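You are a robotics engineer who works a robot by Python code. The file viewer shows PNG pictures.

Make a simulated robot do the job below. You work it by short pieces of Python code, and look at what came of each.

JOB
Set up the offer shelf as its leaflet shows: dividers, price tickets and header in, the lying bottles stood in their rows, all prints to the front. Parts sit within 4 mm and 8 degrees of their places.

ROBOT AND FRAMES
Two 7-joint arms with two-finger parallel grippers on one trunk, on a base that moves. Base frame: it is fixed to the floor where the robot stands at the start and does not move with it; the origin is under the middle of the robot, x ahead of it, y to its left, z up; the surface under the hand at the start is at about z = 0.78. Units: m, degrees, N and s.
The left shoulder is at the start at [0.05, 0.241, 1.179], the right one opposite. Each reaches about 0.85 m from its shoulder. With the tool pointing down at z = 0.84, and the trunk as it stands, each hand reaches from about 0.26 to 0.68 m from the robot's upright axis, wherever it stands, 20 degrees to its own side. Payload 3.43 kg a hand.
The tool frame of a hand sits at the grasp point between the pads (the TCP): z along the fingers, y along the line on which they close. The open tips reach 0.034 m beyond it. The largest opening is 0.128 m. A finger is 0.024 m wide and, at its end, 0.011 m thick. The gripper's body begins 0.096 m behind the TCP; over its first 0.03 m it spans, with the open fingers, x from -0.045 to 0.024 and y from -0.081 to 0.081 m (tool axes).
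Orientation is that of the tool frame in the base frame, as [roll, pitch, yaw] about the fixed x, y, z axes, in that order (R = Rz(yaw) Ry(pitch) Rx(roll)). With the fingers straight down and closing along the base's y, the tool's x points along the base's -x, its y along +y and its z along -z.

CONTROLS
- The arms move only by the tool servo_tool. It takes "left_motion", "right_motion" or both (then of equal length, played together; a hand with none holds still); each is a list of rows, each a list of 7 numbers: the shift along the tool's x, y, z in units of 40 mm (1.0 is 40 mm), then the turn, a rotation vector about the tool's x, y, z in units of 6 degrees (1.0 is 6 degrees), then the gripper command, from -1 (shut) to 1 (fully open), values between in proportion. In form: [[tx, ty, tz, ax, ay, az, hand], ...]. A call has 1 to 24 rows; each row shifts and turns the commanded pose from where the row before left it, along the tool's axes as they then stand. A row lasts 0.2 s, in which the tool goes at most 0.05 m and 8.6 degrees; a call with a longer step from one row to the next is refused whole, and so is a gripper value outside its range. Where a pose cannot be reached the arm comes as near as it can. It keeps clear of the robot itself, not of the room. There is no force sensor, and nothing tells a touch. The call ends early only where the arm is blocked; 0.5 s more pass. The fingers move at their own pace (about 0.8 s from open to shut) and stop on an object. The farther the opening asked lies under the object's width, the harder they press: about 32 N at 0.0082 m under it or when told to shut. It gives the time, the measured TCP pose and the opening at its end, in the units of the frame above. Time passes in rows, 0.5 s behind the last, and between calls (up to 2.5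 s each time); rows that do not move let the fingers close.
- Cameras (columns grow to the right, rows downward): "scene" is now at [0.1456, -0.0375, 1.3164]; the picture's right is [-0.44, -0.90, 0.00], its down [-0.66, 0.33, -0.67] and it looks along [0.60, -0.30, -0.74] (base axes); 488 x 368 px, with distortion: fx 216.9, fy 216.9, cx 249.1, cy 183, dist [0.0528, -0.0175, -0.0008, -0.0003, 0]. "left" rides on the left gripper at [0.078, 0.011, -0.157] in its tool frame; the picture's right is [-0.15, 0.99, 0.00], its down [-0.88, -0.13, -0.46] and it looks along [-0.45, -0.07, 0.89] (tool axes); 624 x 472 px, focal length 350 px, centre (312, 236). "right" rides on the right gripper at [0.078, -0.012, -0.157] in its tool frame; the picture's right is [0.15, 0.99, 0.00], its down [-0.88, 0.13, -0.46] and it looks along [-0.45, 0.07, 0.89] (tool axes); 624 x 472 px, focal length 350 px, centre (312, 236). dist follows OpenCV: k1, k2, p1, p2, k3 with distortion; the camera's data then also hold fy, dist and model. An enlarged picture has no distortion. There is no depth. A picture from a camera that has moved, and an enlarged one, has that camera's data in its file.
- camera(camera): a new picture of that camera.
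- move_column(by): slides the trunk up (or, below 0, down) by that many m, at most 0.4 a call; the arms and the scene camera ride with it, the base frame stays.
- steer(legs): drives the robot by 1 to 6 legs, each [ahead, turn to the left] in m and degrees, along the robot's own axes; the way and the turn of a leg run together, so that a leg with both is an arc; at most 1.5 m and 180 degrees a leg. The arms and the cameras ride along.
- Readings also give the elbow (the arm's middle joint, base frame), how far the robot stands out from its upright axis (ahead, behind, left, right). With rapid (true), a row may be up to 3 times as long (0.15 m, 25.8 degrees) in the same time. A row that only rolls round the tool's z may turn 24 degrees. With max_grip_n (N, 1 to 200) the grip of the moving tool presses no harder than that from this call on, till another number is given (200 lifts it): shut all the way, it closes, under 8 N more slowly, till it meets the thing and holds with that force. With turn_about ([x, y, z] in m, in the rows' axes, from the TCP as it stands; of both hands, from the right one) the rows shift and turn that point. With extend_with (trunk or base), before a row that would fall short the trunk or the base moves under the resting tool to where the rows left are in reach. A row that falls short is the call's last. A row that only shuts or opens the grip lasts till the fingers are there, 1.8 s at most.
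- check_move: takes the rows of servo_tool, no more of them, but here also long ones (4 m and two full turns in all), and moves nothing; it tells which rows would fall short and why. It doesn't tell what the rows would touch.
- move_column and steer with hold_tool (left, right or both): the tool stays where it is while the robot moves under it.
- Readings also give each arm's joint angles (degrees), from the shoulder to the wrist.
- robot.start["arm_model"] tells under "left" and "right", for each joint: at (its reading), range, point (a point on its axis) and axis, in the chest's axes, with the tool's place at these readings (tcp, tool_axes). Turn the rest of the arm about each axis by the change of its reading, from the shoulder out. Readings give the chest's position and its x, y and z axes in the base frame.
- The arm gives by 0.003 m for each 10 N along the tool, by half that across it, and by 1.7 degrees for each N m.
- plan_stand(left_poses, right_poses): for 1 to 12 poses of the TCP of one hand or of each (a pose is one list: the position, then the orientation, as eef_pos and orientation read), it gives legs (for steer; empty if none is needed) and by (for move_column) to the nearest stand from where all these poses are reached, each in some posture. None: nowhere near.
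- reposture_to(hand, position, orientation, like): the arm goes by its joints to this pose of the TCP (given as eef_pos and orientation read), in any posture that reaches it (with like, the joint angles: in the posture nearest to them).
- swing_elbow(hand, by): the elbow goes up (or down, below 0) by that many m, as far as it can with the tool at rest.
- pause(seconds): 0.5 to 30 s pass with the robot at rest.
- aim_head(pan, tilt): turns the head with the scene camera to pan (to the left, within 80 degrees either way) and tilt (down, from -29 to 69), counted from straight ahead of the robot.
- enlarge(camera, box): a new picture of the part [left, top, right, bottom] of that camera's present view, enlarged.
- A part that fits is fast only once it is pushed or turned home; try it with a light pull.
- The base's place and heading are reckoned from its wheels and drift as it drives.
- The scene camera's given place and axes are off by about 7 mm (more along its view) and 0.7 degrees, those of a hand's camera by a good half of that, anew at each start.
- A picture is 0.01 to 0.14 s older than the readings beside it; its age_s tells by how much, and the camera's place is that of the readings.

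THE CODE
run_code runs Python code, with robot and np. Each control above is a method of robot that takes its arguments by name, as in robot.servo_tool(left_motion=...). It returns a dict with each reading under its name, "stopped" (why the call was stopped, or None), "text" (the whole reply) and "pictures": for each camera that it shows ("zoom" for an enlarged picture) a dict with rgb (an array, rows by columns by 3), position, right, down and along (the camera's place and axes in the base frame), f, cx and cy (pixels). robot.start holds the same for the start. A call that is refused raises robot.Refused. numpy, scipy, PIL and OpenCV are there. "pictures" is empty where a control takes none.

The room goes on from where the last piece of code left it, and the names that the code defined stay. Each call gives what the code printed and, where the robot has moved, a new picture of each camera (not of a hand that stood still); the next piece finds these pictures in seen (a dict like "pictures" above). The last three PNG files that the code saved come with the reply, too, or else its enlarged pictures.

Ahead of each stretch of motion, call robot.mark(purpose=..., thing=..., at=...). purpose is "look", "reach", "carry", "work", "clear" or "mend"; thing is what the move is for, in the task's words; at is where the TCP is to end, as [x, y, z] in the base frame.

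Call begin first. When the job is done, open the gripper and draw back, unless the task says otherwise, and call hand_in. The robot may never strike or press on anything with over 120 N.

Request:
begin()

```text
The code runs in /workdir/runs/start0.
time_s: 0.0
left_eef_pos: [0.3729, -0.0004, 1.2138]
left_orientation: [180.0, 0.0, 180.0]
left_opening: 0.1281
left_joint angles: [125.8, 10.3, -84.2, 82.2, 124.3, -105.2, 78.5]
left_elbow: [0.2996, 0.2805, 1.3634]
right_eef_pos: [0.2849, -0.4295, 1.1747]
right_orientation: [180.0, -0.1, -180.0]
right_opening: 0.1282
right_joint angles: [22.1, 113.7, 7.5, 110.5, 123.2, -108.8, 23.0]
right_elbow: [0.0214, -0.5229, 1.3041]
trunk travel left (down, up): [-0.35, 0.051]
robot x, y, heading: [-0.0027, -0.0019, 0.1]
stands out: [0.418, 0.28, 0.336, 0.594]
chest position: [0.0008, -0.0018, 1.1787]
chest axes: [[1.0, 0.0, 0.0], [0.0, 1.0, 0.0], [0.0, 0.0, 1.0]]
head pan, tilt: [-26.4, 47.9]
at 0 s; pictures: scene, right, left
```

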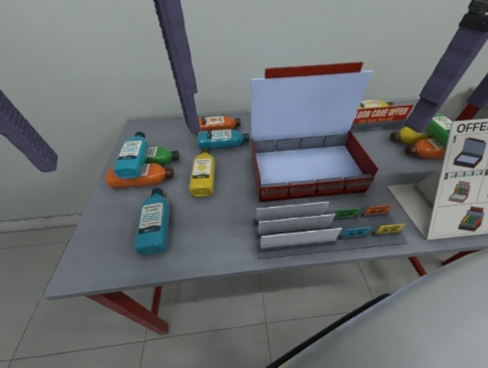

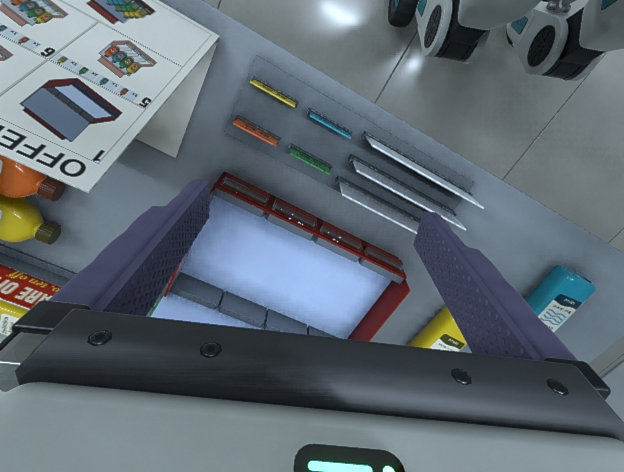

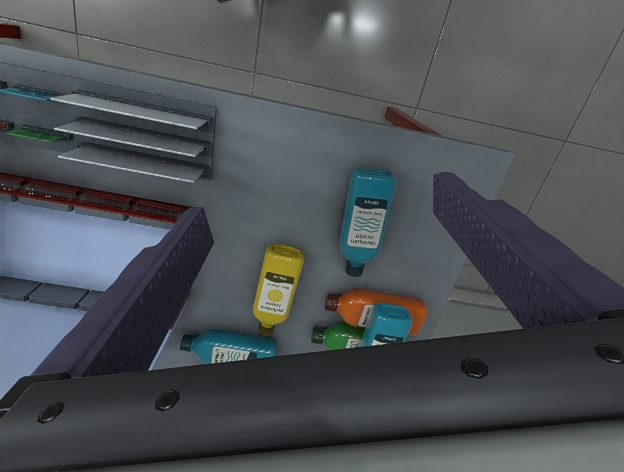

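```python
import os, json
print(os.getcwd())
print({k:(v if k not in('pictures',) else list(v.keys())) for k,v in robot.start.items()})
for c,p in robot.start['pictures'].items():
    print(c,{k:v for k,v in p.items() if k!='rgb'})
r=robot.enlarge(camera='scene',box=[380,90,488,250])
r=robot.enlarge(camera='scene',box=[230,50,420,270])
r=robot.enlarge(camera='scene',box=[90,100,260,270])
```

```text
/workdir/runs/start0
{'stopped': None, 'text': 'time_s: 0.0\nleft_eef_pos: [0.3729, -0.0004, 1.2138]\nleft_orientation: [180.0, 0.0, 180.0]\nleft_opening: 0.1281\nleft_joint angles: [125.8, 10.3, -84.2, 82.2, 124.3, -105.2, 78.5]\nleft_elbow: [0.2996, 0.2805, 1.3634]\nright_eef_pos: [0.2849, -0.4295, 1.1747]\nright_orientation: [180.0, -0.1, -180.0]\nright_opening: 0.1282\nright_joint angles: [22.1, 113.7, 7.5, 110.5, 123.2, -108.8, 23.0]\nright_elbow: [0.0214, -0.5229, 1.3041]\ntrunk travel left (down, up): [-0.35, 0.051]\nrobot x, y, heading: [-0.0027, -0.0019, 0.1]\nstands out: [0.418, 0.28, 0.336, 0.594]\nchest position: [0.0008, -0.0018, 1.1787]\nchest axes: [[1.0, 0.0, 0.0], [0.0, 1.0, 0.0], [0.0, 0.0, 1.0]]\nhead pan, tilt: [-26.4, 47.9]', 'time_s': 0.0, 'left_eef_pos': [0.3729, -0.0004, 1.2138], 'left_orientation': [180.0, 0.0, 180.0], 'left_opening': 0.1281, 'left_joint angles': [125.8, 10.3, -84.2, 82.2, 124.3, -105.2, 78.5], 'left_elbow': [0.2996, 0.2805, 1.3634], 'right_eef_pos': [0.2849, -0.4295, 1.1747], 'right_orientation': [180.0, -0.1, -180.0], 'right_opening': 0.1282, 'right_joint angles': [22.1, 113.7, 7.5, 110.5, 123.2, -108.8, 23.0], 'right_elbow': [0.0214, -0.5229, 1.3041], 'trunk travel left (down, up)': [-0.35, 0.051], 'robot x, y, heading': [-0.0027, -0.0019, 0.1], 'stands out': [0.418, 0.28, 0.336, 0.594], 'chest position': [0.0008, -0.0018, 1.1787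], 'chest axes': [[1.0, 0.0, 0.0], [0.0, 1.0, 0.0], [0.0, 0.0, 1.0]], 'head pan, tilt': [-26.4, 47.9], 'pictures': ['scene', 'right', 'left'], 'arm_model': {'left': {'at': [125.76, 10.28, -84.21, 82.22, 124.33, -105.19, 78.49], 'range': [[-66.0, 170.0], [-23.0, 147.0], [-147.0, 147.0], [2.0, 144.0], [-164.0, 164.0], [-115.0, 115.0], [-172.0, 172.0]], 'point': [[0.05, 0.1767, 0.0], [0.05, 0.2411, 0.0], [0.1243, 0.2577, 0.0535], [0.2992, 0.2769, 0.182], [0.3333, 0.1923, 0.218], [0.3725, -0.0007, 0.2714], [0.3725, -0.0006, 0.2164]], 'axis': [[0.0, -1.0, 0.0], [-0.5844, 0.0, 0.8114], [-0.7984, -0.1784, -0.5751], [0.5961, -0.0992, -0.7968], [-0.1924, 0.9458, -0.2617], [-0.9799, -0.1995, -0.0004], [-0.0003, -0.0003, 1.0]], 'slides': [False, False, False, False, False, False, False], 'tcp': [0.3726, -0.0006, 0.0354], 'tool_axes': [[-1.0, 0.0, -0.0003], [0.0, 1.0, 0.0003], [0.0003, 0.0003, -1.0]]}, 'right': {'at': [22.07, 113.69, 7.47, 110.49, 123.16, -108.78, 22.97], 'range': [[-66.0, 170.0], [-23.0, 147.0], [-147.0, 147.0], [2.0, 144.0], [-164.0, 164.0], [-115.0, 115.0], [-172.0, 172.0]], 'point': [[0.05, -0.1768, 0.0], [0.05, -0.2412, 0.0], [0.036, -0.3263, 0.0346], [0.0207, -0.524, 0.1251], [0.1077, -0.5053, 0.1663], [0.2855, -0.4299, 0.232], [0.2855, -0.4299, 0.177]], 'axis': [[0.0, -1.0, 0.0], [-0.9267, 0.0, -0.3758], [-0.151, -0.9158, 0.3723], [-0.4616, 0.3983, 0.7926], [0.8717, 0.3695, 0.322], [0.3903, -0.9207, -0.0001], [0.0, 0.0001, -1.0]], 'slides': [False, False, False, False, False, False, False], 'tcp': [0.2855, -0.4299, -0.004], 'tool_axes': [[-1.0, -0.0001, 0.0], [-0.0001, 1.0, 0.0001], [0.0, 0.0001, -1.0]]}}}
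scene {'position': array([ 0.1456, -0.0375,  1.3164]), 'right': array([-0.4444, -0.8958,  0.    ]), 'down': array([-0.6642,  0.3295, -0.671 ]), 'along': array([ 0.6011, -0.2982, -0.7415]), 'f': 216.9, 'cx': 249.1, 'cy': 183.0, 'fy': 216.9, 'dist': array([ 0.0528, -0.0175, -0.0008, -0.0003,  0.    ]), 'model': 'radial', 'age_s': 0.053}
right {'position': array([ 0.2071, -0.4421,  1.3317]), 'right': array([-1.454e-01,  9.894e-01,  4.000e-04]), 'down': array([0.8801, 0.1291, 0.4569]), 'along': array([ 0.452 ,  0.0668, -0.8895]), 'f': 350.3, 'cx': 312.0, 'cy': 236.0, 'age_s': 0.035}
left {'position': array([0.295 , 0.0099, 1.3717]), 'right': array([1.462e-01, 9.892e-01, 3.000e-04]), 'down': array([ 0.8803, -0.1302,  0.4563]), 'along': array([ 0.4514, -0.0665, -0.8899]), 'f': 350.3, 'cx': 312.0, 'cy': 236.0, 'age_s': 0.021}
at 0 s; pictures: 002_zoom.png, 003_zoom.png, 004_zoom.png
```

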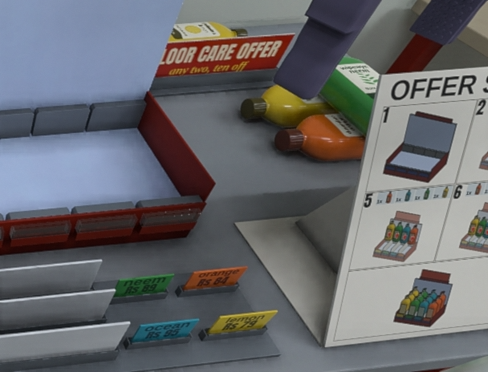

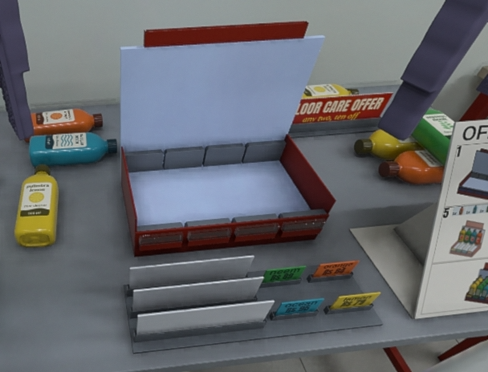

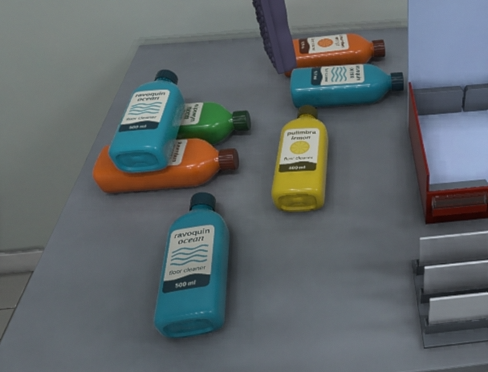

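```python
robot.mark(purpose='look',thing='leaflet',at=[0.2849,-0.4295,1.1747])
r=robot.aim_head(pan=-62,tilt=40)
print(r['text'])
print({k:v for k,v in r['pictures'].items()}.keys())
```

```text
time_s: 1.4
left_eef_pos: [0.3729, -0.0004, 1.2138]
left_orientation: [180.0, 0.0, 180.0]
left_opening: 0.1281
left_joint angles: [125.8, 10.3, -84.2, 82.2, 124.3, -105.2, 78.5]
left_elbow: [0.2996, 0.2805, 1.3634]
right_eef_pos: [0.2849, -0.4295, 1.1747]
right_orientation: [180.0, -0.1, -180.0]
right_opening: 0.1282
right_joint angles: [22.1, 113.7, 7.5, 110.5, 123.2, -108.8, 23.0]
right_elbow: [0.0214, -0.5229, 1.3041]
trunk travel left (down, up): [-0.35, 0.051]
robot x, y, heading: [-0.0027, -0.0019, 0.1]
stands out: [0.418, 0.28, 0.336, 0.594]
chest position: [0.0008, -0.0018, 1.1787]
chest axes: [[1.0, 0.0, 0.0], [0.0, 1.0, 0.0], [0.0, 0.0, 1.0]]
head pan, tilt: [-62.1, 40.1]
dict_keys([])
at 1 s; pictures: scene
```

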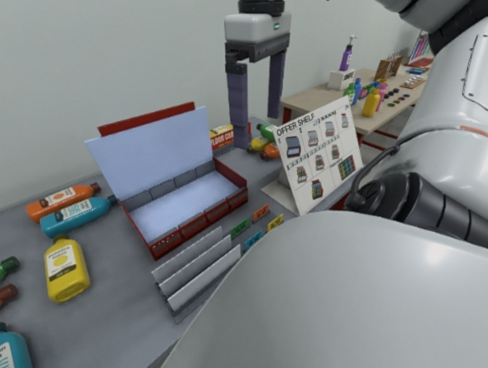

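```python
r=robot.enlarge(camera='scene',box=[262,90,372,220])
r=robot.enlarge(camera='scene',box=[268,95,358,163])
r=robot.enlarge(camera='scene',box=[280,145,370,213])
```

```text
at 1 s; pictures: 007_zoom.png, 008_zoom.png, 009_zoom.png
```

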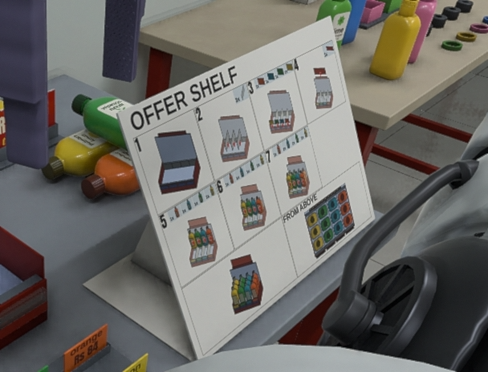

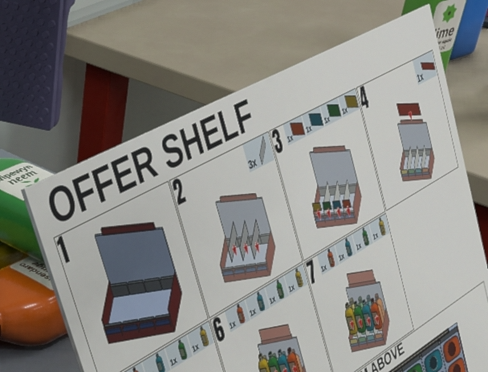

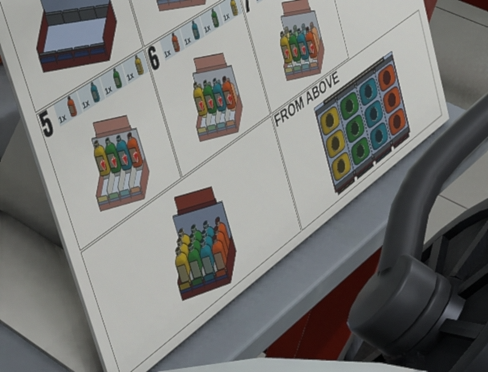

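```python
r=robot.enlarge(camera='scene',box=[300,108,356,150])
r=robot.enlarge(camera='scene',box=[322,150,366,190])
r=robot.enlarge(camera='scene',box=[288,150,338,205])
```

```text
at 1 s; pictures: 010_zoom.png, 011_zoom.png, 012_zoom.png
```

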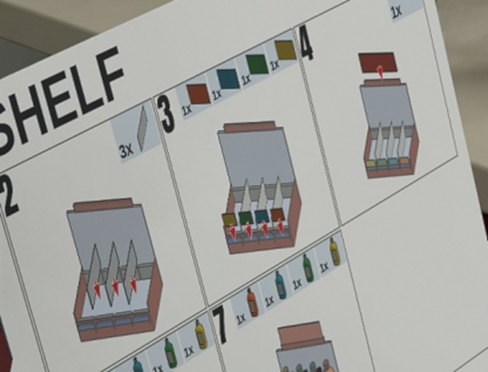

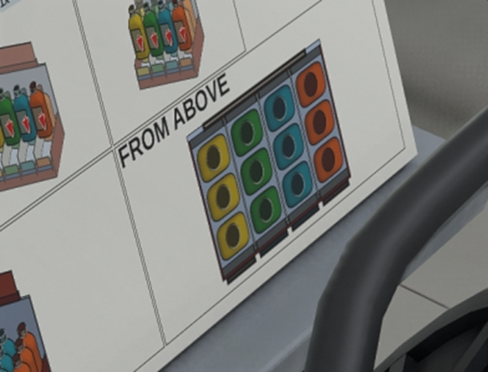

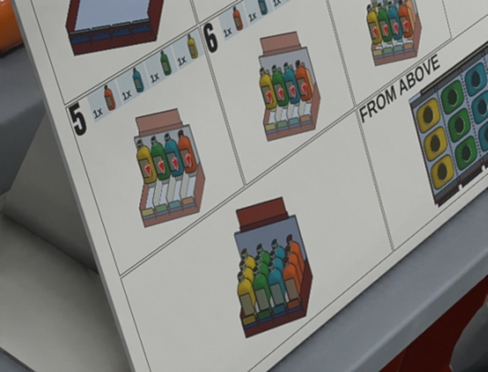

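```python
r=robot.enlarge(camera='right',box=[0,0,240,200])
r=robot.enlarge(camera='right',box=[210,50,500,270])
r=robot.enlarge(camera='right',box=[150,160,430,370])
```

```text
at 1 s; pictures: 013_zoom.png, 014_zoom.png, 015_zoom.png
```

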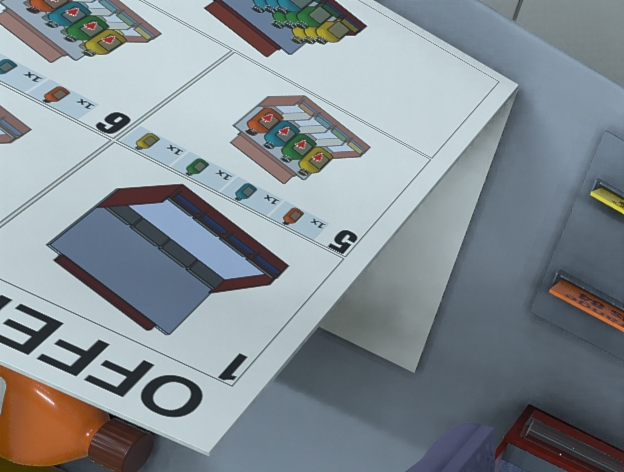

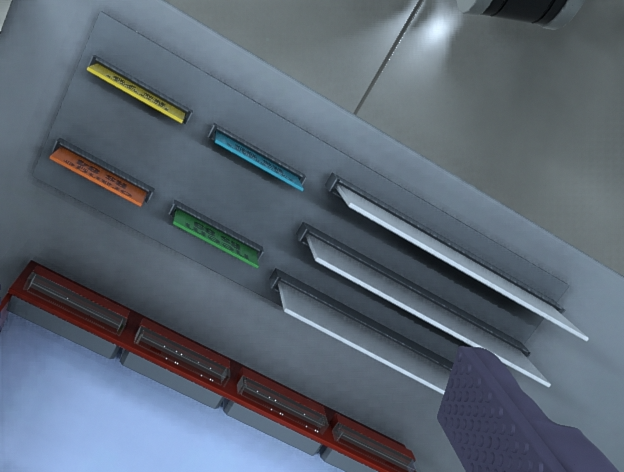

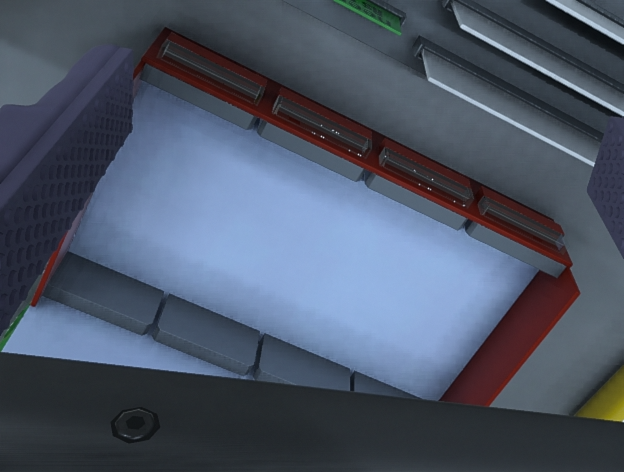

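```python
import cv2, pickle, time
from PIL import Image, ImageDraw
from scipy.spatial.transform import Rotation as Rot
from scipy.optimize import least_squares
np.set_printoptions(precision=4,suppress=True,linewidth=150)
print(sorted(os.listdir('.')))
PICS={}
def keep(name,p,extra=None):
    q=dict(p); 
    if extra: q.update(extra)
    PICS[name]=q; return q
for c,p in robot.start['pictures'].items(): keep('s_'+c,p)
def ray(p,u,v):
    fy=p.get('fy',p['f'])
    x=(u-p['cx'])/p['f']; y=(v-p['cy'])/fy
    if p.get('dist') is not None and 'dist' in p:
        K=np.array([[p['f'],0,p['cx']],[0,fy,p['cy']],[0,0,1.]])
        x,y=cv2.undistortPoints(np.array([[[u,v]]],float),K,np.array(p['dist']))[0,0]
    d=p['right']*x+p['down']*y+p['along']
    return np.array(p['position']),d/np.linalg.norm(d)
def onz(p,u,v,z):
    o,d=ray(p,u,v); return o+d*(z-o[2])/d[2]
def proj(p,X):
    X=np.atleast_2d(X)-p['position']
    x=X@p['right']/(X@p['along']); y=X@p['down']/(X@p['along'])
    if 'dist' in p and p['dist'] is not None:
        k1,k2,p1,p2,k3=p['dist']; r2=x*x+y*y; s=1+k1*r2+k2*r2*r2+k3*r2**3
        x,y=x*s+2*p1*x*y+p2*(r2+2*x*x), y*s+p1*(r2+2*y*y)+2*p2*x*y
    return np.c_[x*p['f']+p['cx'],y*p.get('fy',p['f'])+p['cy']]
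def tri(obs):
    A=np.zeros((3,3));b=np.zeros(3);rs=[]
    for p,u,v in obs:
        o,d=ray(p,u,v);M=np.eye(3)-np.outer(d,d);A+=M;b+=M@o;rs.append((o,M))
    X=np.linalg.solve(A,b)
    return X,[round(float(np.linalg.norm(M@(X-o)))*1000,1) for o,M in rs]
def zoom(cam,box,name=None):
    r=robot.enlarge(camera=cam,box=[int(b) for b in box]); p=r['pictures']['zoom']
    if name: keep(name,p,{'cam':cam})
    return p
p=zoom('left',[0,60,230,234],'l1'); print({k:v for k,v in p.items() if k!='rgb'},p['rgb'].shape)
p=zoom('left',[0,160,230,380],'l2')
p=zoom('left',[170,150,450,370],'l3')
```

```text
['.link', '.mark', '.new', '.shown', 'now.json', 'pics', 'printed.txt']
{'position': array([0.295 , 0.0099, 1.3717]), 'right': array([0.1462, 0.9892, 0.0003]), 'down': array([ 0.8803, -0.1302,  0.4563]), 'along': array([ 0.4514, -0.0665, -0.8899]), 'f': 950.2, 'cx': 846.3, 'cy': 477.4, 'age_s': 0.026} (472, 624, 3)
at 1 s; pictures: 016_zoom.png, 017_zoom.png, 018_zoom.png
```

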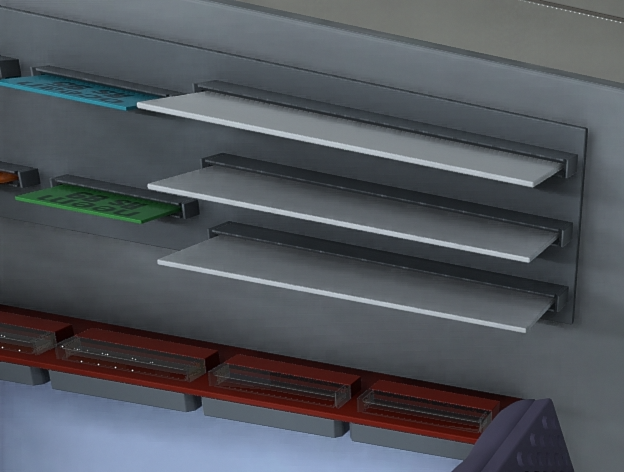

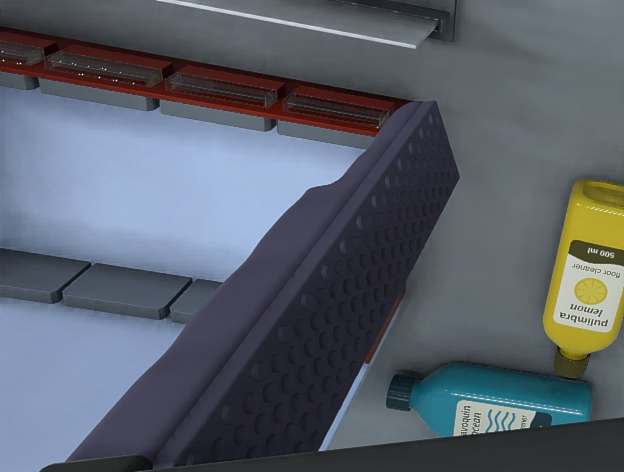

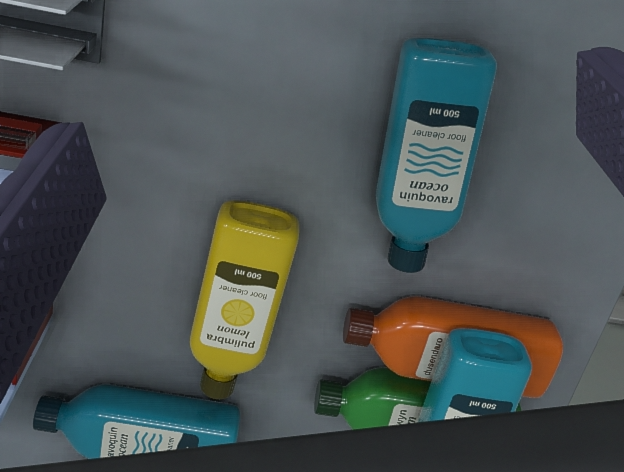

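```python
keep('h62',robot.camera(camera='scene')['pictures']['scene'])
p=zoom('scene',[200,105,290,173],'h62_r')
p=zoom('scene',[80,95,260,265],'h62_shelf')
p=zoom('scene',[140,195,300,325],'h62_rack')
```

```text
at 1 s; pictures: 020_zoom.png, 021_zoom.png, 022_zoom.png
```

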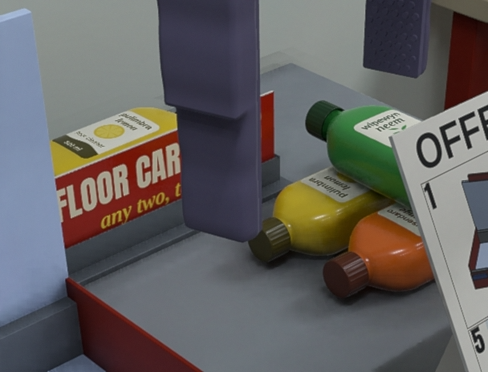

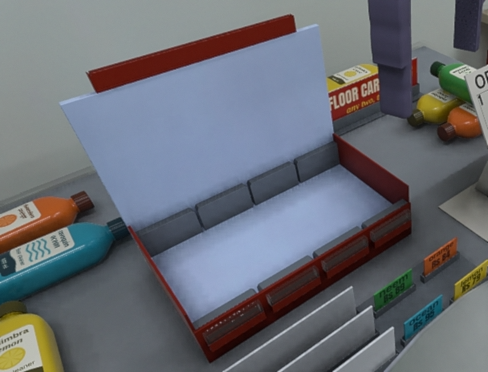

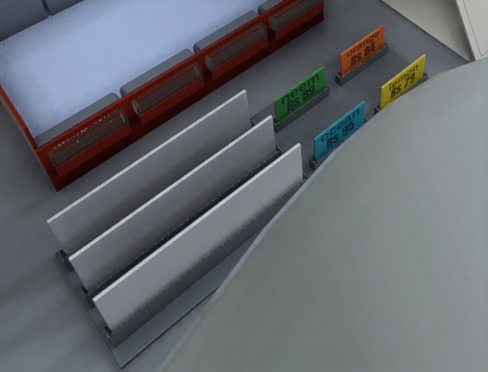

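```python
zoom('right',[210,50,500,270],'r1'); zoom('right',[150,160,430,370],'r2')
l1=PICS['l1'];r1=PICS['r1'];r2=PICS['r2']
for n,a,b in [('D1L',(533,185),(587,338)),('D1R',(137,104),(352,210)),('D2L',(529,260),(550,385)),('D2R',(148,186),(316,260)),('D3R',(158,261),(284,309)),('plateL',(587,128),(570,286)),('greenR',(16,198),(174,224)),('greenL',(140,221),(258,266))]:
    print(n,*tri([(l1,*a),(r1,*b)]))
def show(p,name,box=None,s=2,pts=None,lines=None,grid=True):
    im=p['rgb']; H,W=im.shape[:2]
    if box is None: box=[0,0,W,H]
    x0,y0,x1,y1=box
    I=Image.fromarray(im).crop(box).resize((int((x1-x0)*s),int((y1-y0)*s)),Image.BICUBIC)
    d=ImageDraw.Draw(I)
    f=lambda q:((q[0]-x0+0.5)*s,(q[1]-y0+0.5)*s)
    if grid:
        st=50 if (x1-x0)>250 else (20 if (x1-x0)>100 else 10)
        for x in range((x0//st+1)*st,x1,st):
            X=f((x,0))[0]; d.line([(X,0),(X,8)],fill=(255,255,0)); d.text((X+2,8),str(x),fill=(255,255,0))
            for y in range((y0//st+1)*st,y1,st):
                Y=f((0,y))[1]; d.point([(X,Y),(X+1,Y),(X-1,Y),(X,Y+1),(X,Y-1)],fill=(255,255,0))
        for y in range((y0//st+1)*st,y1,st):
            Y=f((0,y))[1]; d.line([(0,Y),(8,Y)],fill=(255,255,0)); d.text((10,Y-5),str(y),fill=(255,255,0))
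    if pts is not None:
        for q in proj(p,np.array(pts)):
            X,Y=f(q); d.ellipse([X-3,Y-3,X+3,Y+3],outline=(255,0,255))
    if lines is not None:
        for L in lines:
            L=np.array(L); 
            if 'dist' in p: L=np.vstack([np.linspace(L[i],L[i+1],8) for i in range(len(L)-1)])
            q=proj(p,L); d.line([f(a) for a in q],fill=(255,0,255),width=1)
    I.save(name+'.png')
```

```text
D1L [ 0.3629 -0.1662  0.8587] [2.1, 2.1]
D1R [ 0.2973 -0.3454  0.8696] [4.2, 4.2]
D2L [ 0.4004 -0.1796  0.8599] [1.9, 1.9]
D2R [ 0.3337 -0.3606  0.8666] [2.5, 2.5]
D3R [ 0.3705 -0.3746  0.8653] [1.6, 1.6]
plateL [ 0.3473 -0.1512  0.7847] [3.6, 3.6]
greenR [ 0.3307 -0.4531  0.8414] [2.3, 2.3]
greenL [ 0.352  -0.3939  0.839 ] [1.7, 1.7]
at 1 s; pictures: 023_zoom.png, 024_zoom.png
```

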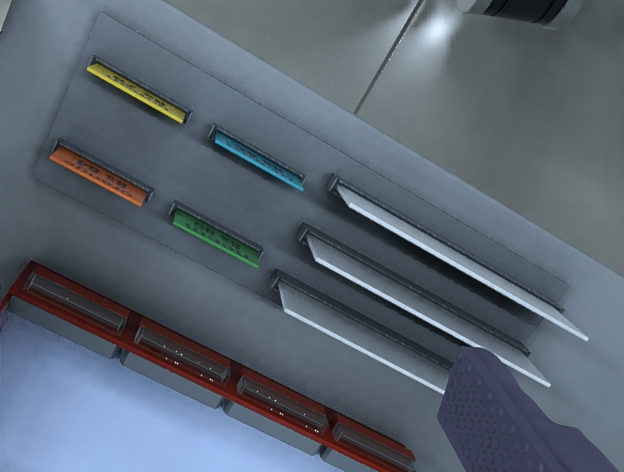

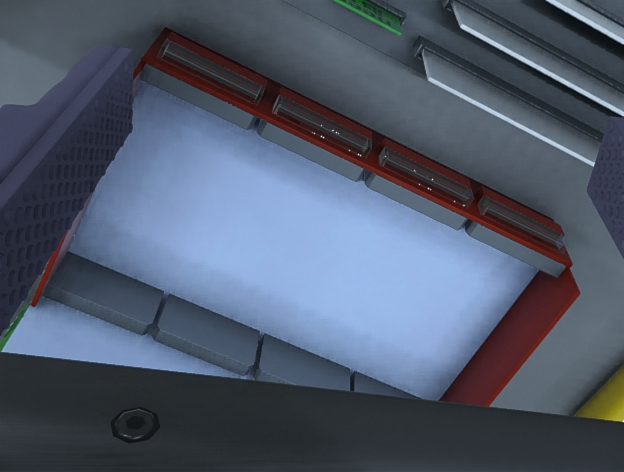

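```python
p=zoom('right',[215,165,319,244],'r_p1'); show(p,'a',s=2)
p=zoom('right',[310,210,414,289],'r_p2'); show(p,'b',s=2)
p=zoom('left',[60,160,200,266],'l_p1'); show(p,'c',s=2)
```

```text
at 1 s; pictures: a.png, b.png, c.png
```

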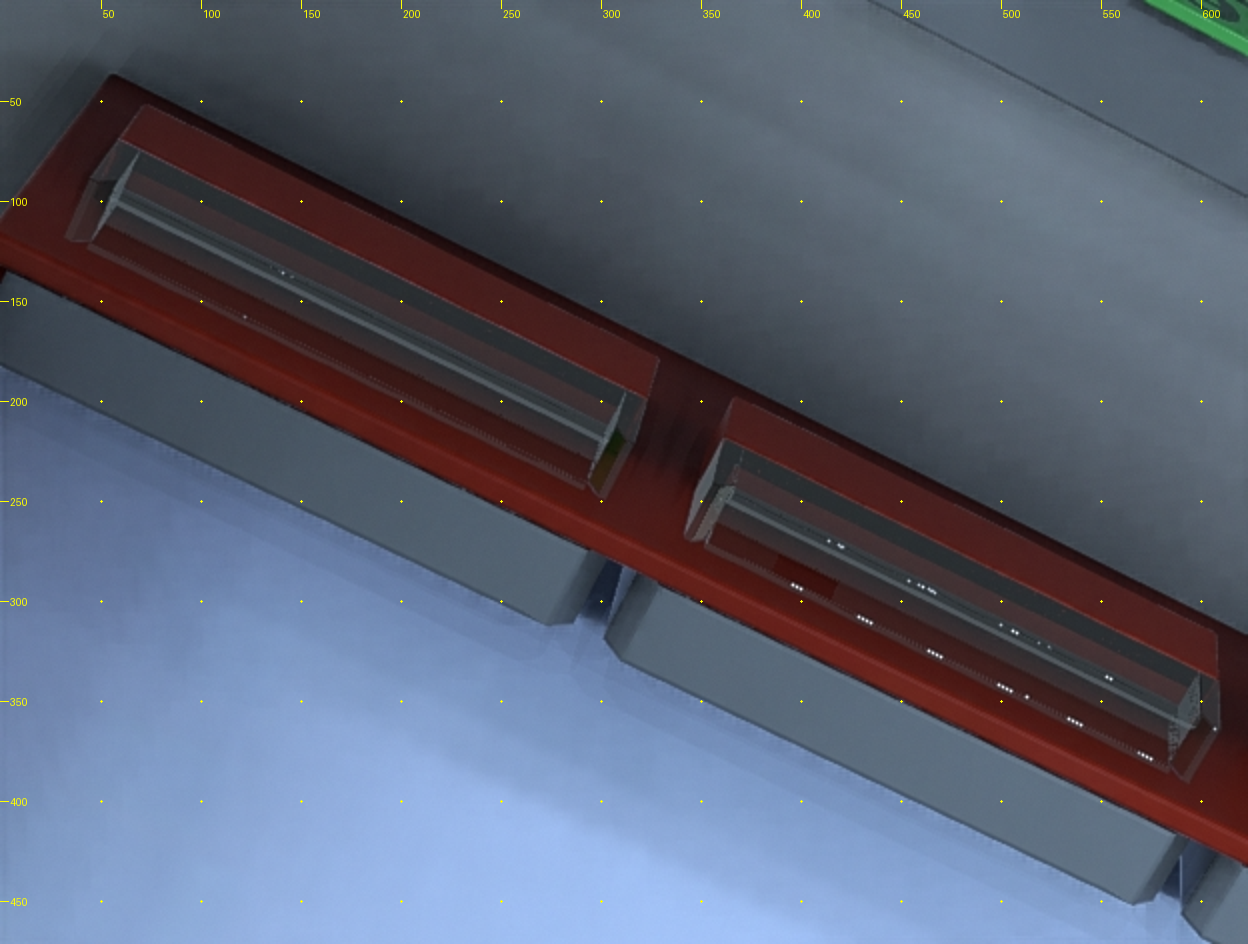

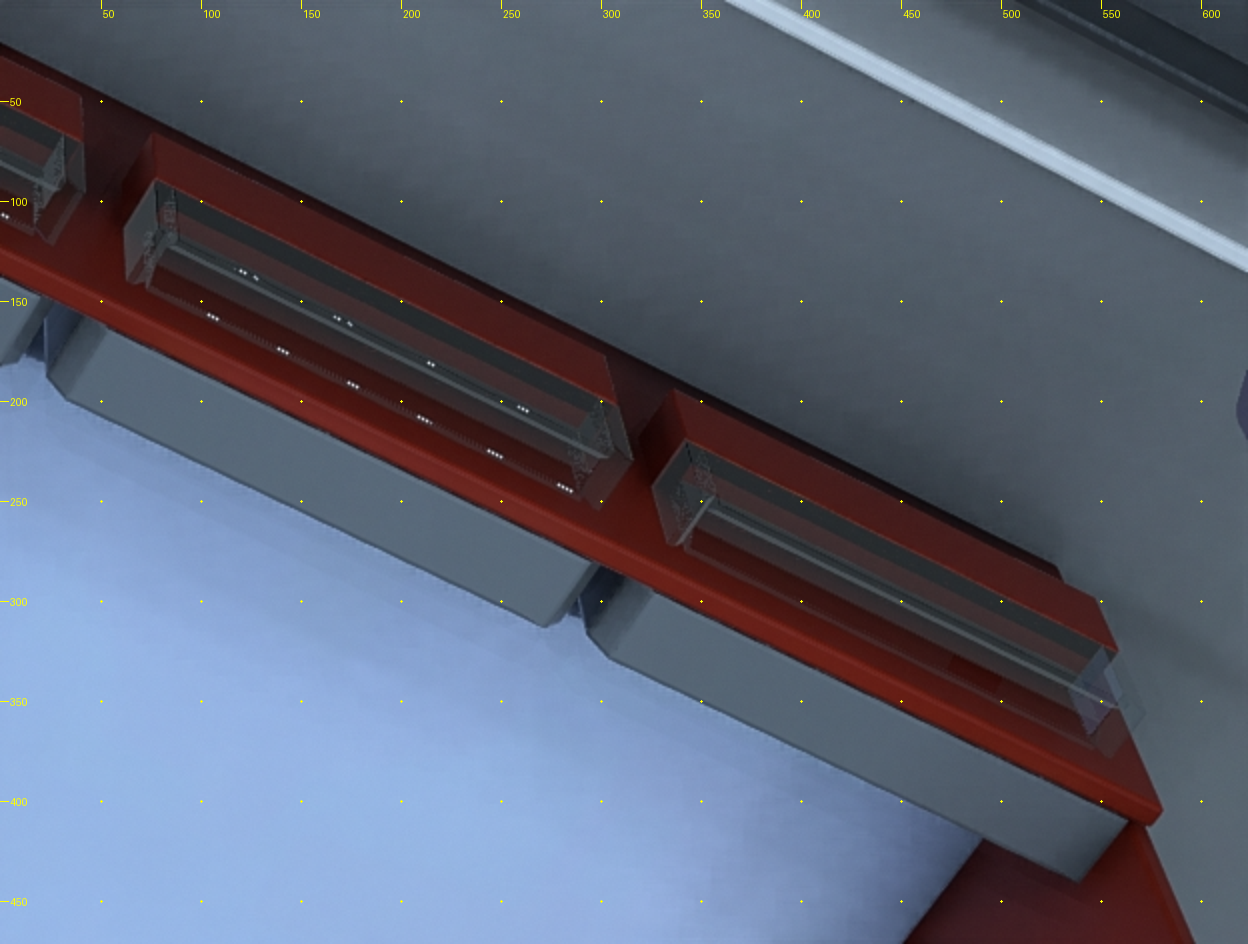

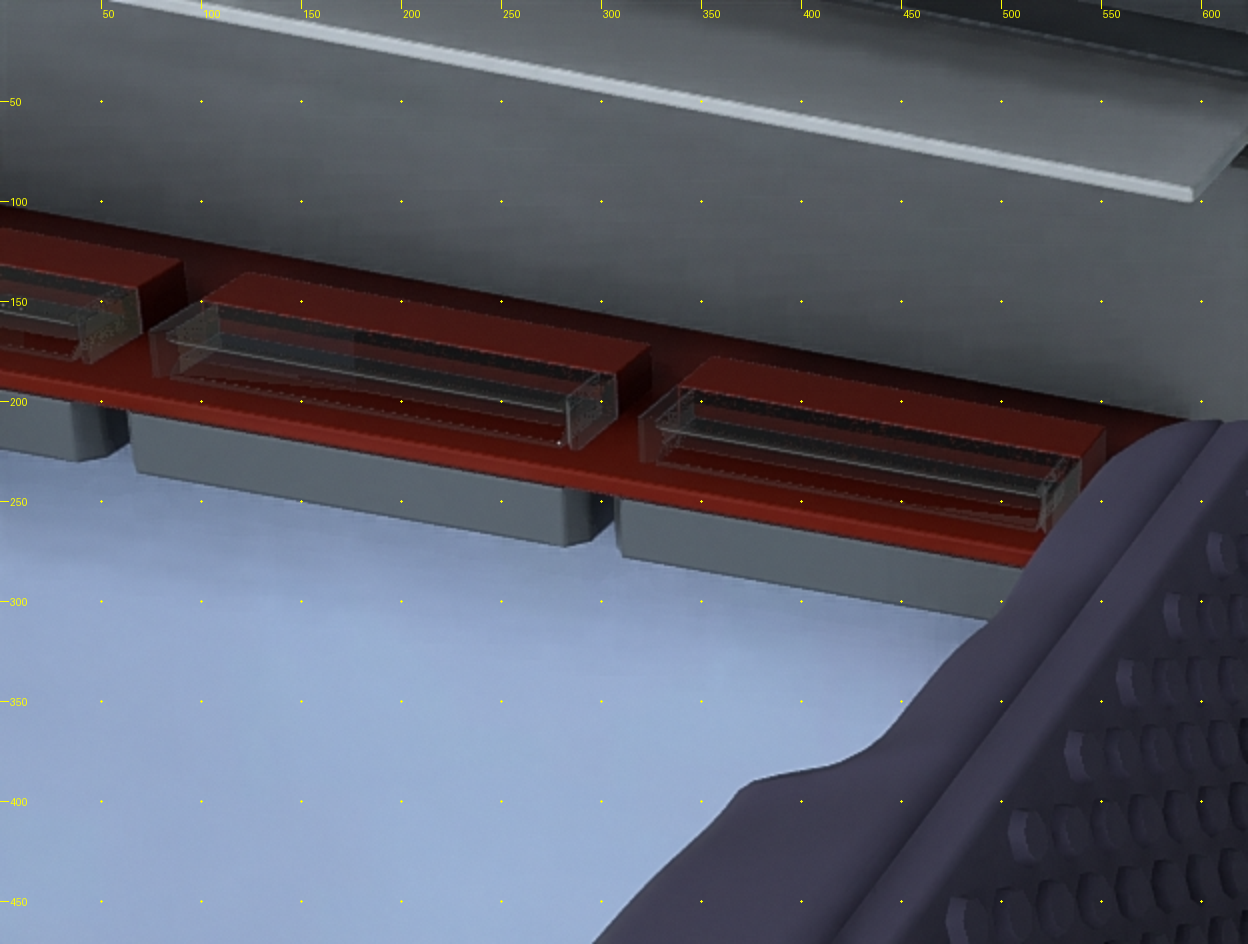

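```python
zoom('scene',[78,110,159,171],'h62_a'); zoom('scene',[150,92,231,153],'h62_b')
zoom('scene',[110,160,191,221],'h62_c'); zoom('scene',[180,145,261,206],'h62_d'); zoom('scene',[130,210,211,271],'h62_e')
zoom('scene',[215,190,296,251],'h62_f')
robot.mark(purpose='look',thing='offer shelf',at=[0.2849,-0.4295,1.1747])
r=robot.aim_head(pan=-30,tilt=43)
keep('h30',robot.camera(camera='scene')['pictures']['scene'])
p=zoom('scene',[225,70,400,202],'h30_top'); show(p,'a',s=2.5)
p=zoom('scene',[225,160,400,292],'h30_low'); show(p,'b',s=2.5)
p=zoom('scene',[330,95,470,200],'h30_r'); show(p,'c',s=2.5)
```

```text
at 3 s; pictures: scene, a.png, b.png, c.png
```

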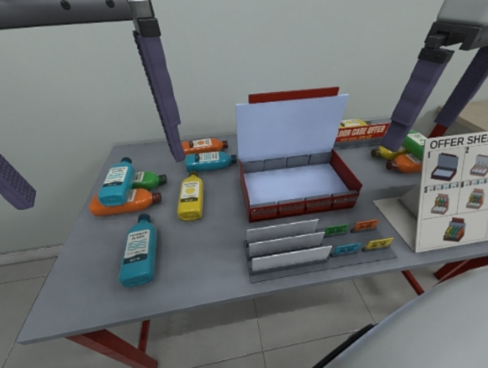

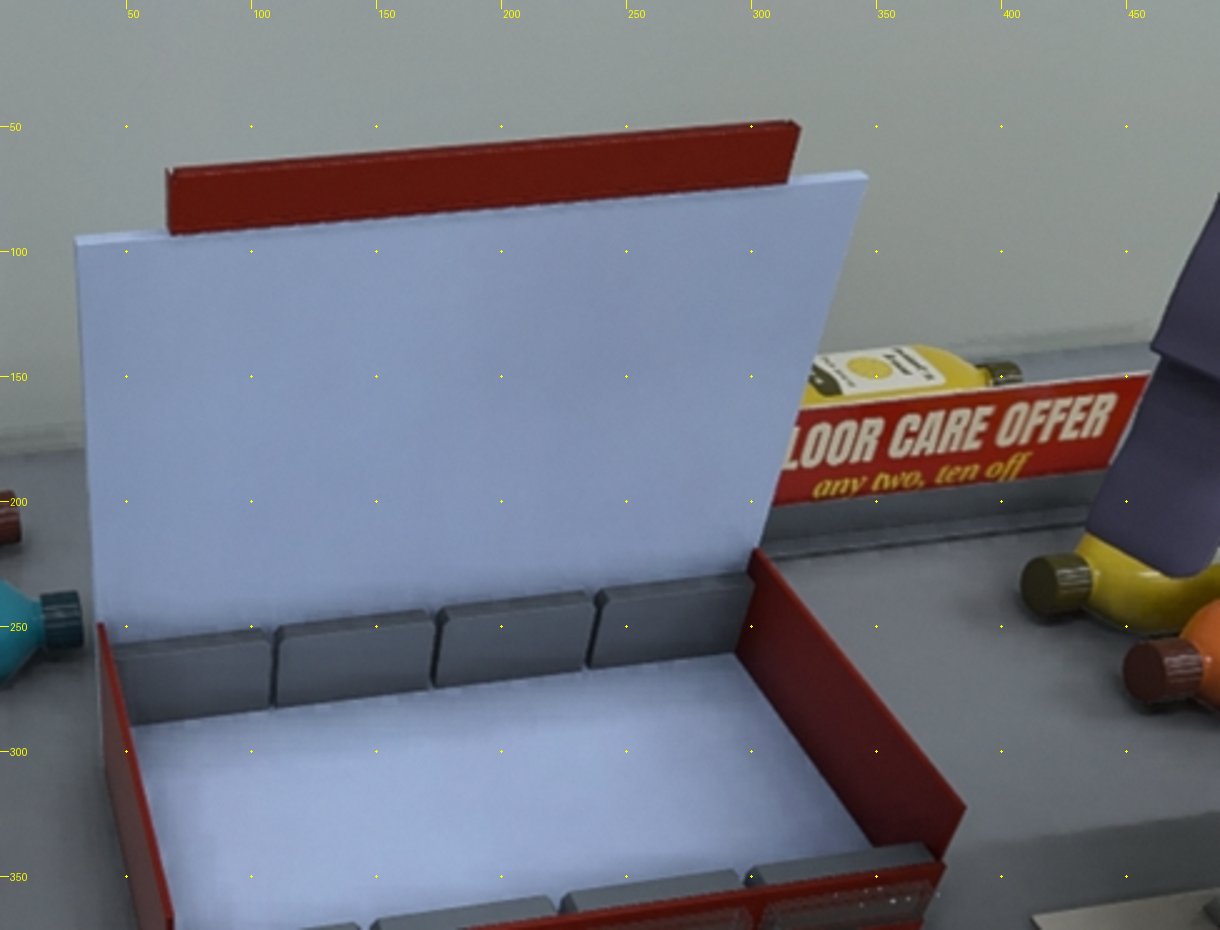

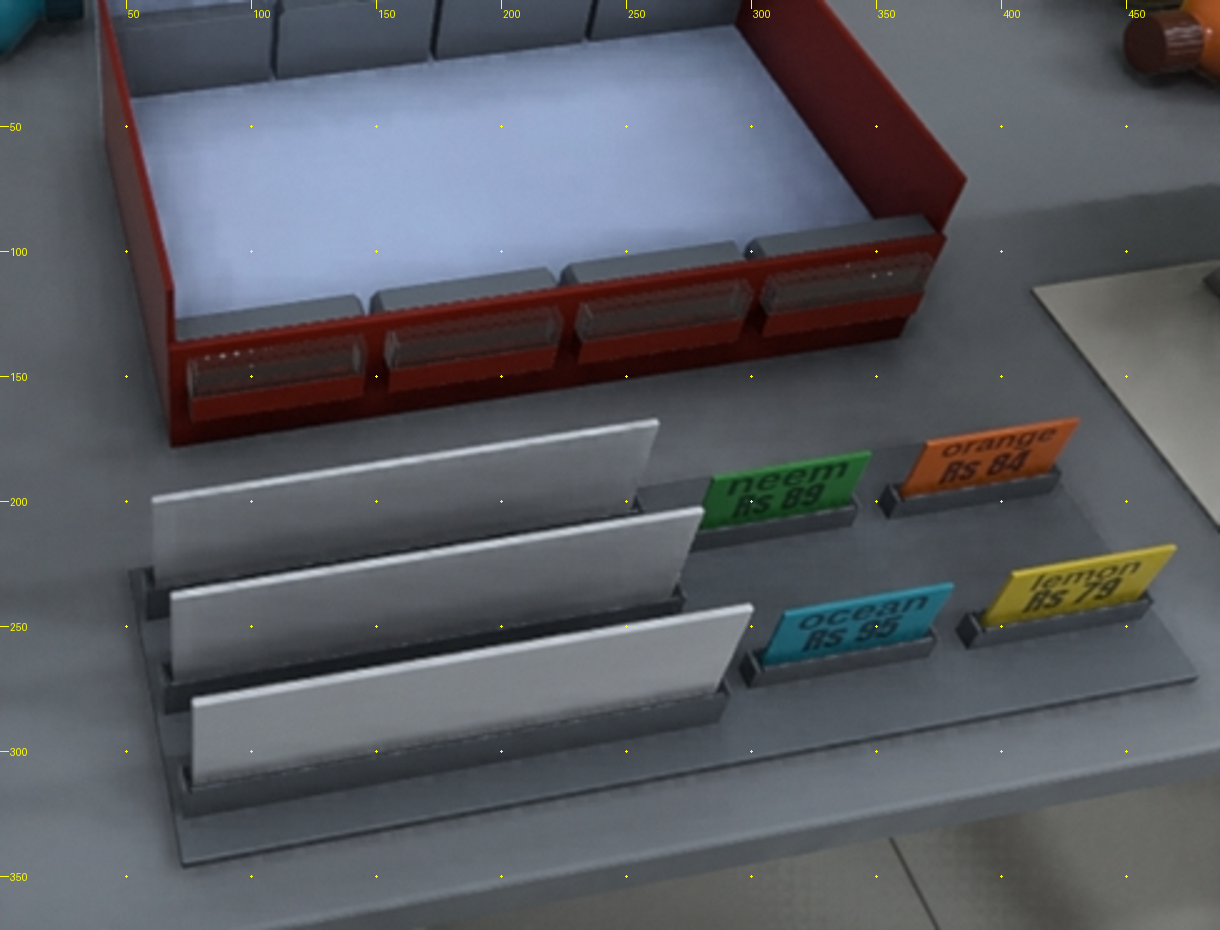

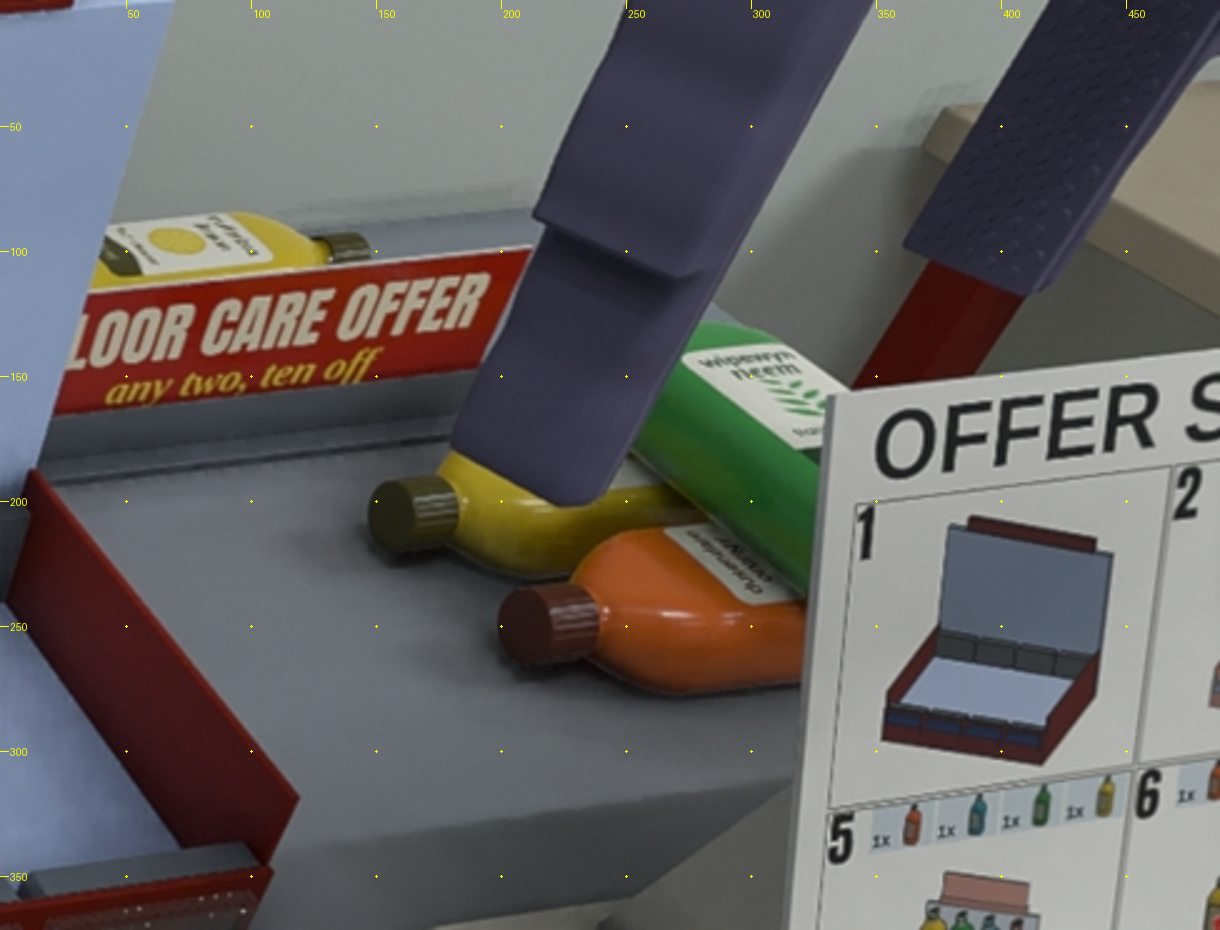

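```python
hl=PICS['h30_low'];ht=PICS['h30_top'];hr=PICS['h30_r'];h30=PICS['h30']
rp1=PICS['r_p1'];rp2=PICS['r_p2'];lp1=PICS['l_p1']
for n,o in [('D1L',[(l1,533,185),(r1,587,338),(hl,76,280)]),('D1R',[(l1,137,104),(r1,352,210),(hl,300,242)]),
 ('D3L',[(l1,526,330),(hl,60,198)]),('D3R',[(l1,158,261),(r1,284,309),(hl,262,168)]),
 ('plateL',[(l1,587,128),(r1,570,286),(hl,72,344)]),('plateR',[(r1,100,12),(hl,478,270)]),
 ('shelfFRbot',[(rp1,55,36),(hl,359,134)]),('shelfFLbot',[(rp2,528,281),(hl,67.5,177)]),('shelfFLtop',[(rp2,580,404),(hl,67,139)]),
 ('sideLtop',[(r2,579,293),(hl,68,114)]),('backRbot',[(r2,69,252),(ht,294,261)]),('sideRback',[(r2,34,305),(ht,302,219)]),
 ('slot2bot',[(r2,253,372),(ht,172,275)]),
 ]:
    print(n,*tri(o))
print('table',[onz(h30,*q,0.78) for q in [(17,342),(115,146),(400,270)]])
```

```text
D1L [ 0.3603 -0.1687  0.859 ] [3.1, 4.6, 6.2]
D1R [ 0.294  -0.3468  0.8678] [1.4, 7.6, 6.9]
D3L [ 0.4446 -0.2058  0.8331] [2.6, 2.6]
D3R [ 0.3679 -0.376   0.8638] [1.4, 4.6, 5.8]
plateL [ 0.3442 -0.1544  0.7862] [4.5, 6.1, 7.3]
plateR [ 0.2117 -0.5181  0.7936] [5.9, 5.9]
shelfFRbot [ 0.3814 -0.5561  0.7936] [5.2, 5.2]
shelfFLbot [ 0.497  -0.2434  0.7893] [4.7, 4.7]
shelfFLtop [ 0.4977 -0.243   0.8525] [5.4, 5.4]
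sideLtop [ 0.5002 -0.2458  0.8853] [5.2, 5.2]
backRbot [ 0.5512 -0.6121  0.8365] [5.7, 5.7]
sideRback [ 0.5612 -0.618   0.892 ] [4.3, 4.3]
slot2bot [ 0.6253 -0.4655  0.8388] [20.5, 20.5]
table [array([0.4777, 0.3031, 0.78  ]), array([1.1496, 0.0547, 0.78  ]), array([ 0.1808, -0.5041,  0.78  ])]
at 3 s; pictures: none, as the robot has not moved
```

```python
sr=PICS['s_right'];sl=PICS['s_left']
print('wheels',onz(sr,435,57,0.0),onz(sr,540,75,0.0),onz(sr,400,27,0.0),onz(sl,250,2,0.0))
print('legs',onz(sl,387,108,0.0),onz(sl,18,35,0.0),onz(h30,155,368,0.0),onz(h30,418,295,0.0))
p=zoom('left',[295,160,455,281],'l_b1'); show(p,'a',s=2)
p=zoom('left',[170,235,350,371],'l_b2'); show(p,'b',s=2)
p=zoom('scene',[80,130,245,292],'h30_l'); show(p,'c',s=2.5)
```

```text
wheels [ 0.1492 -0.0291  0.    ] [0.15   0.3471 0.    ] [ 0.0815 -0.169   0.    ] [ 0.1084 -0.1676  0.    ]
legs [0.5041 0.2603 0.    ] [ 0.0849 -0.9689  0.    ] [0.5101 0.2446 0.    ] [ 0.0926 -1.1145  0.    ]
at 3 s; pictures: a.png, b.png, c.png
```

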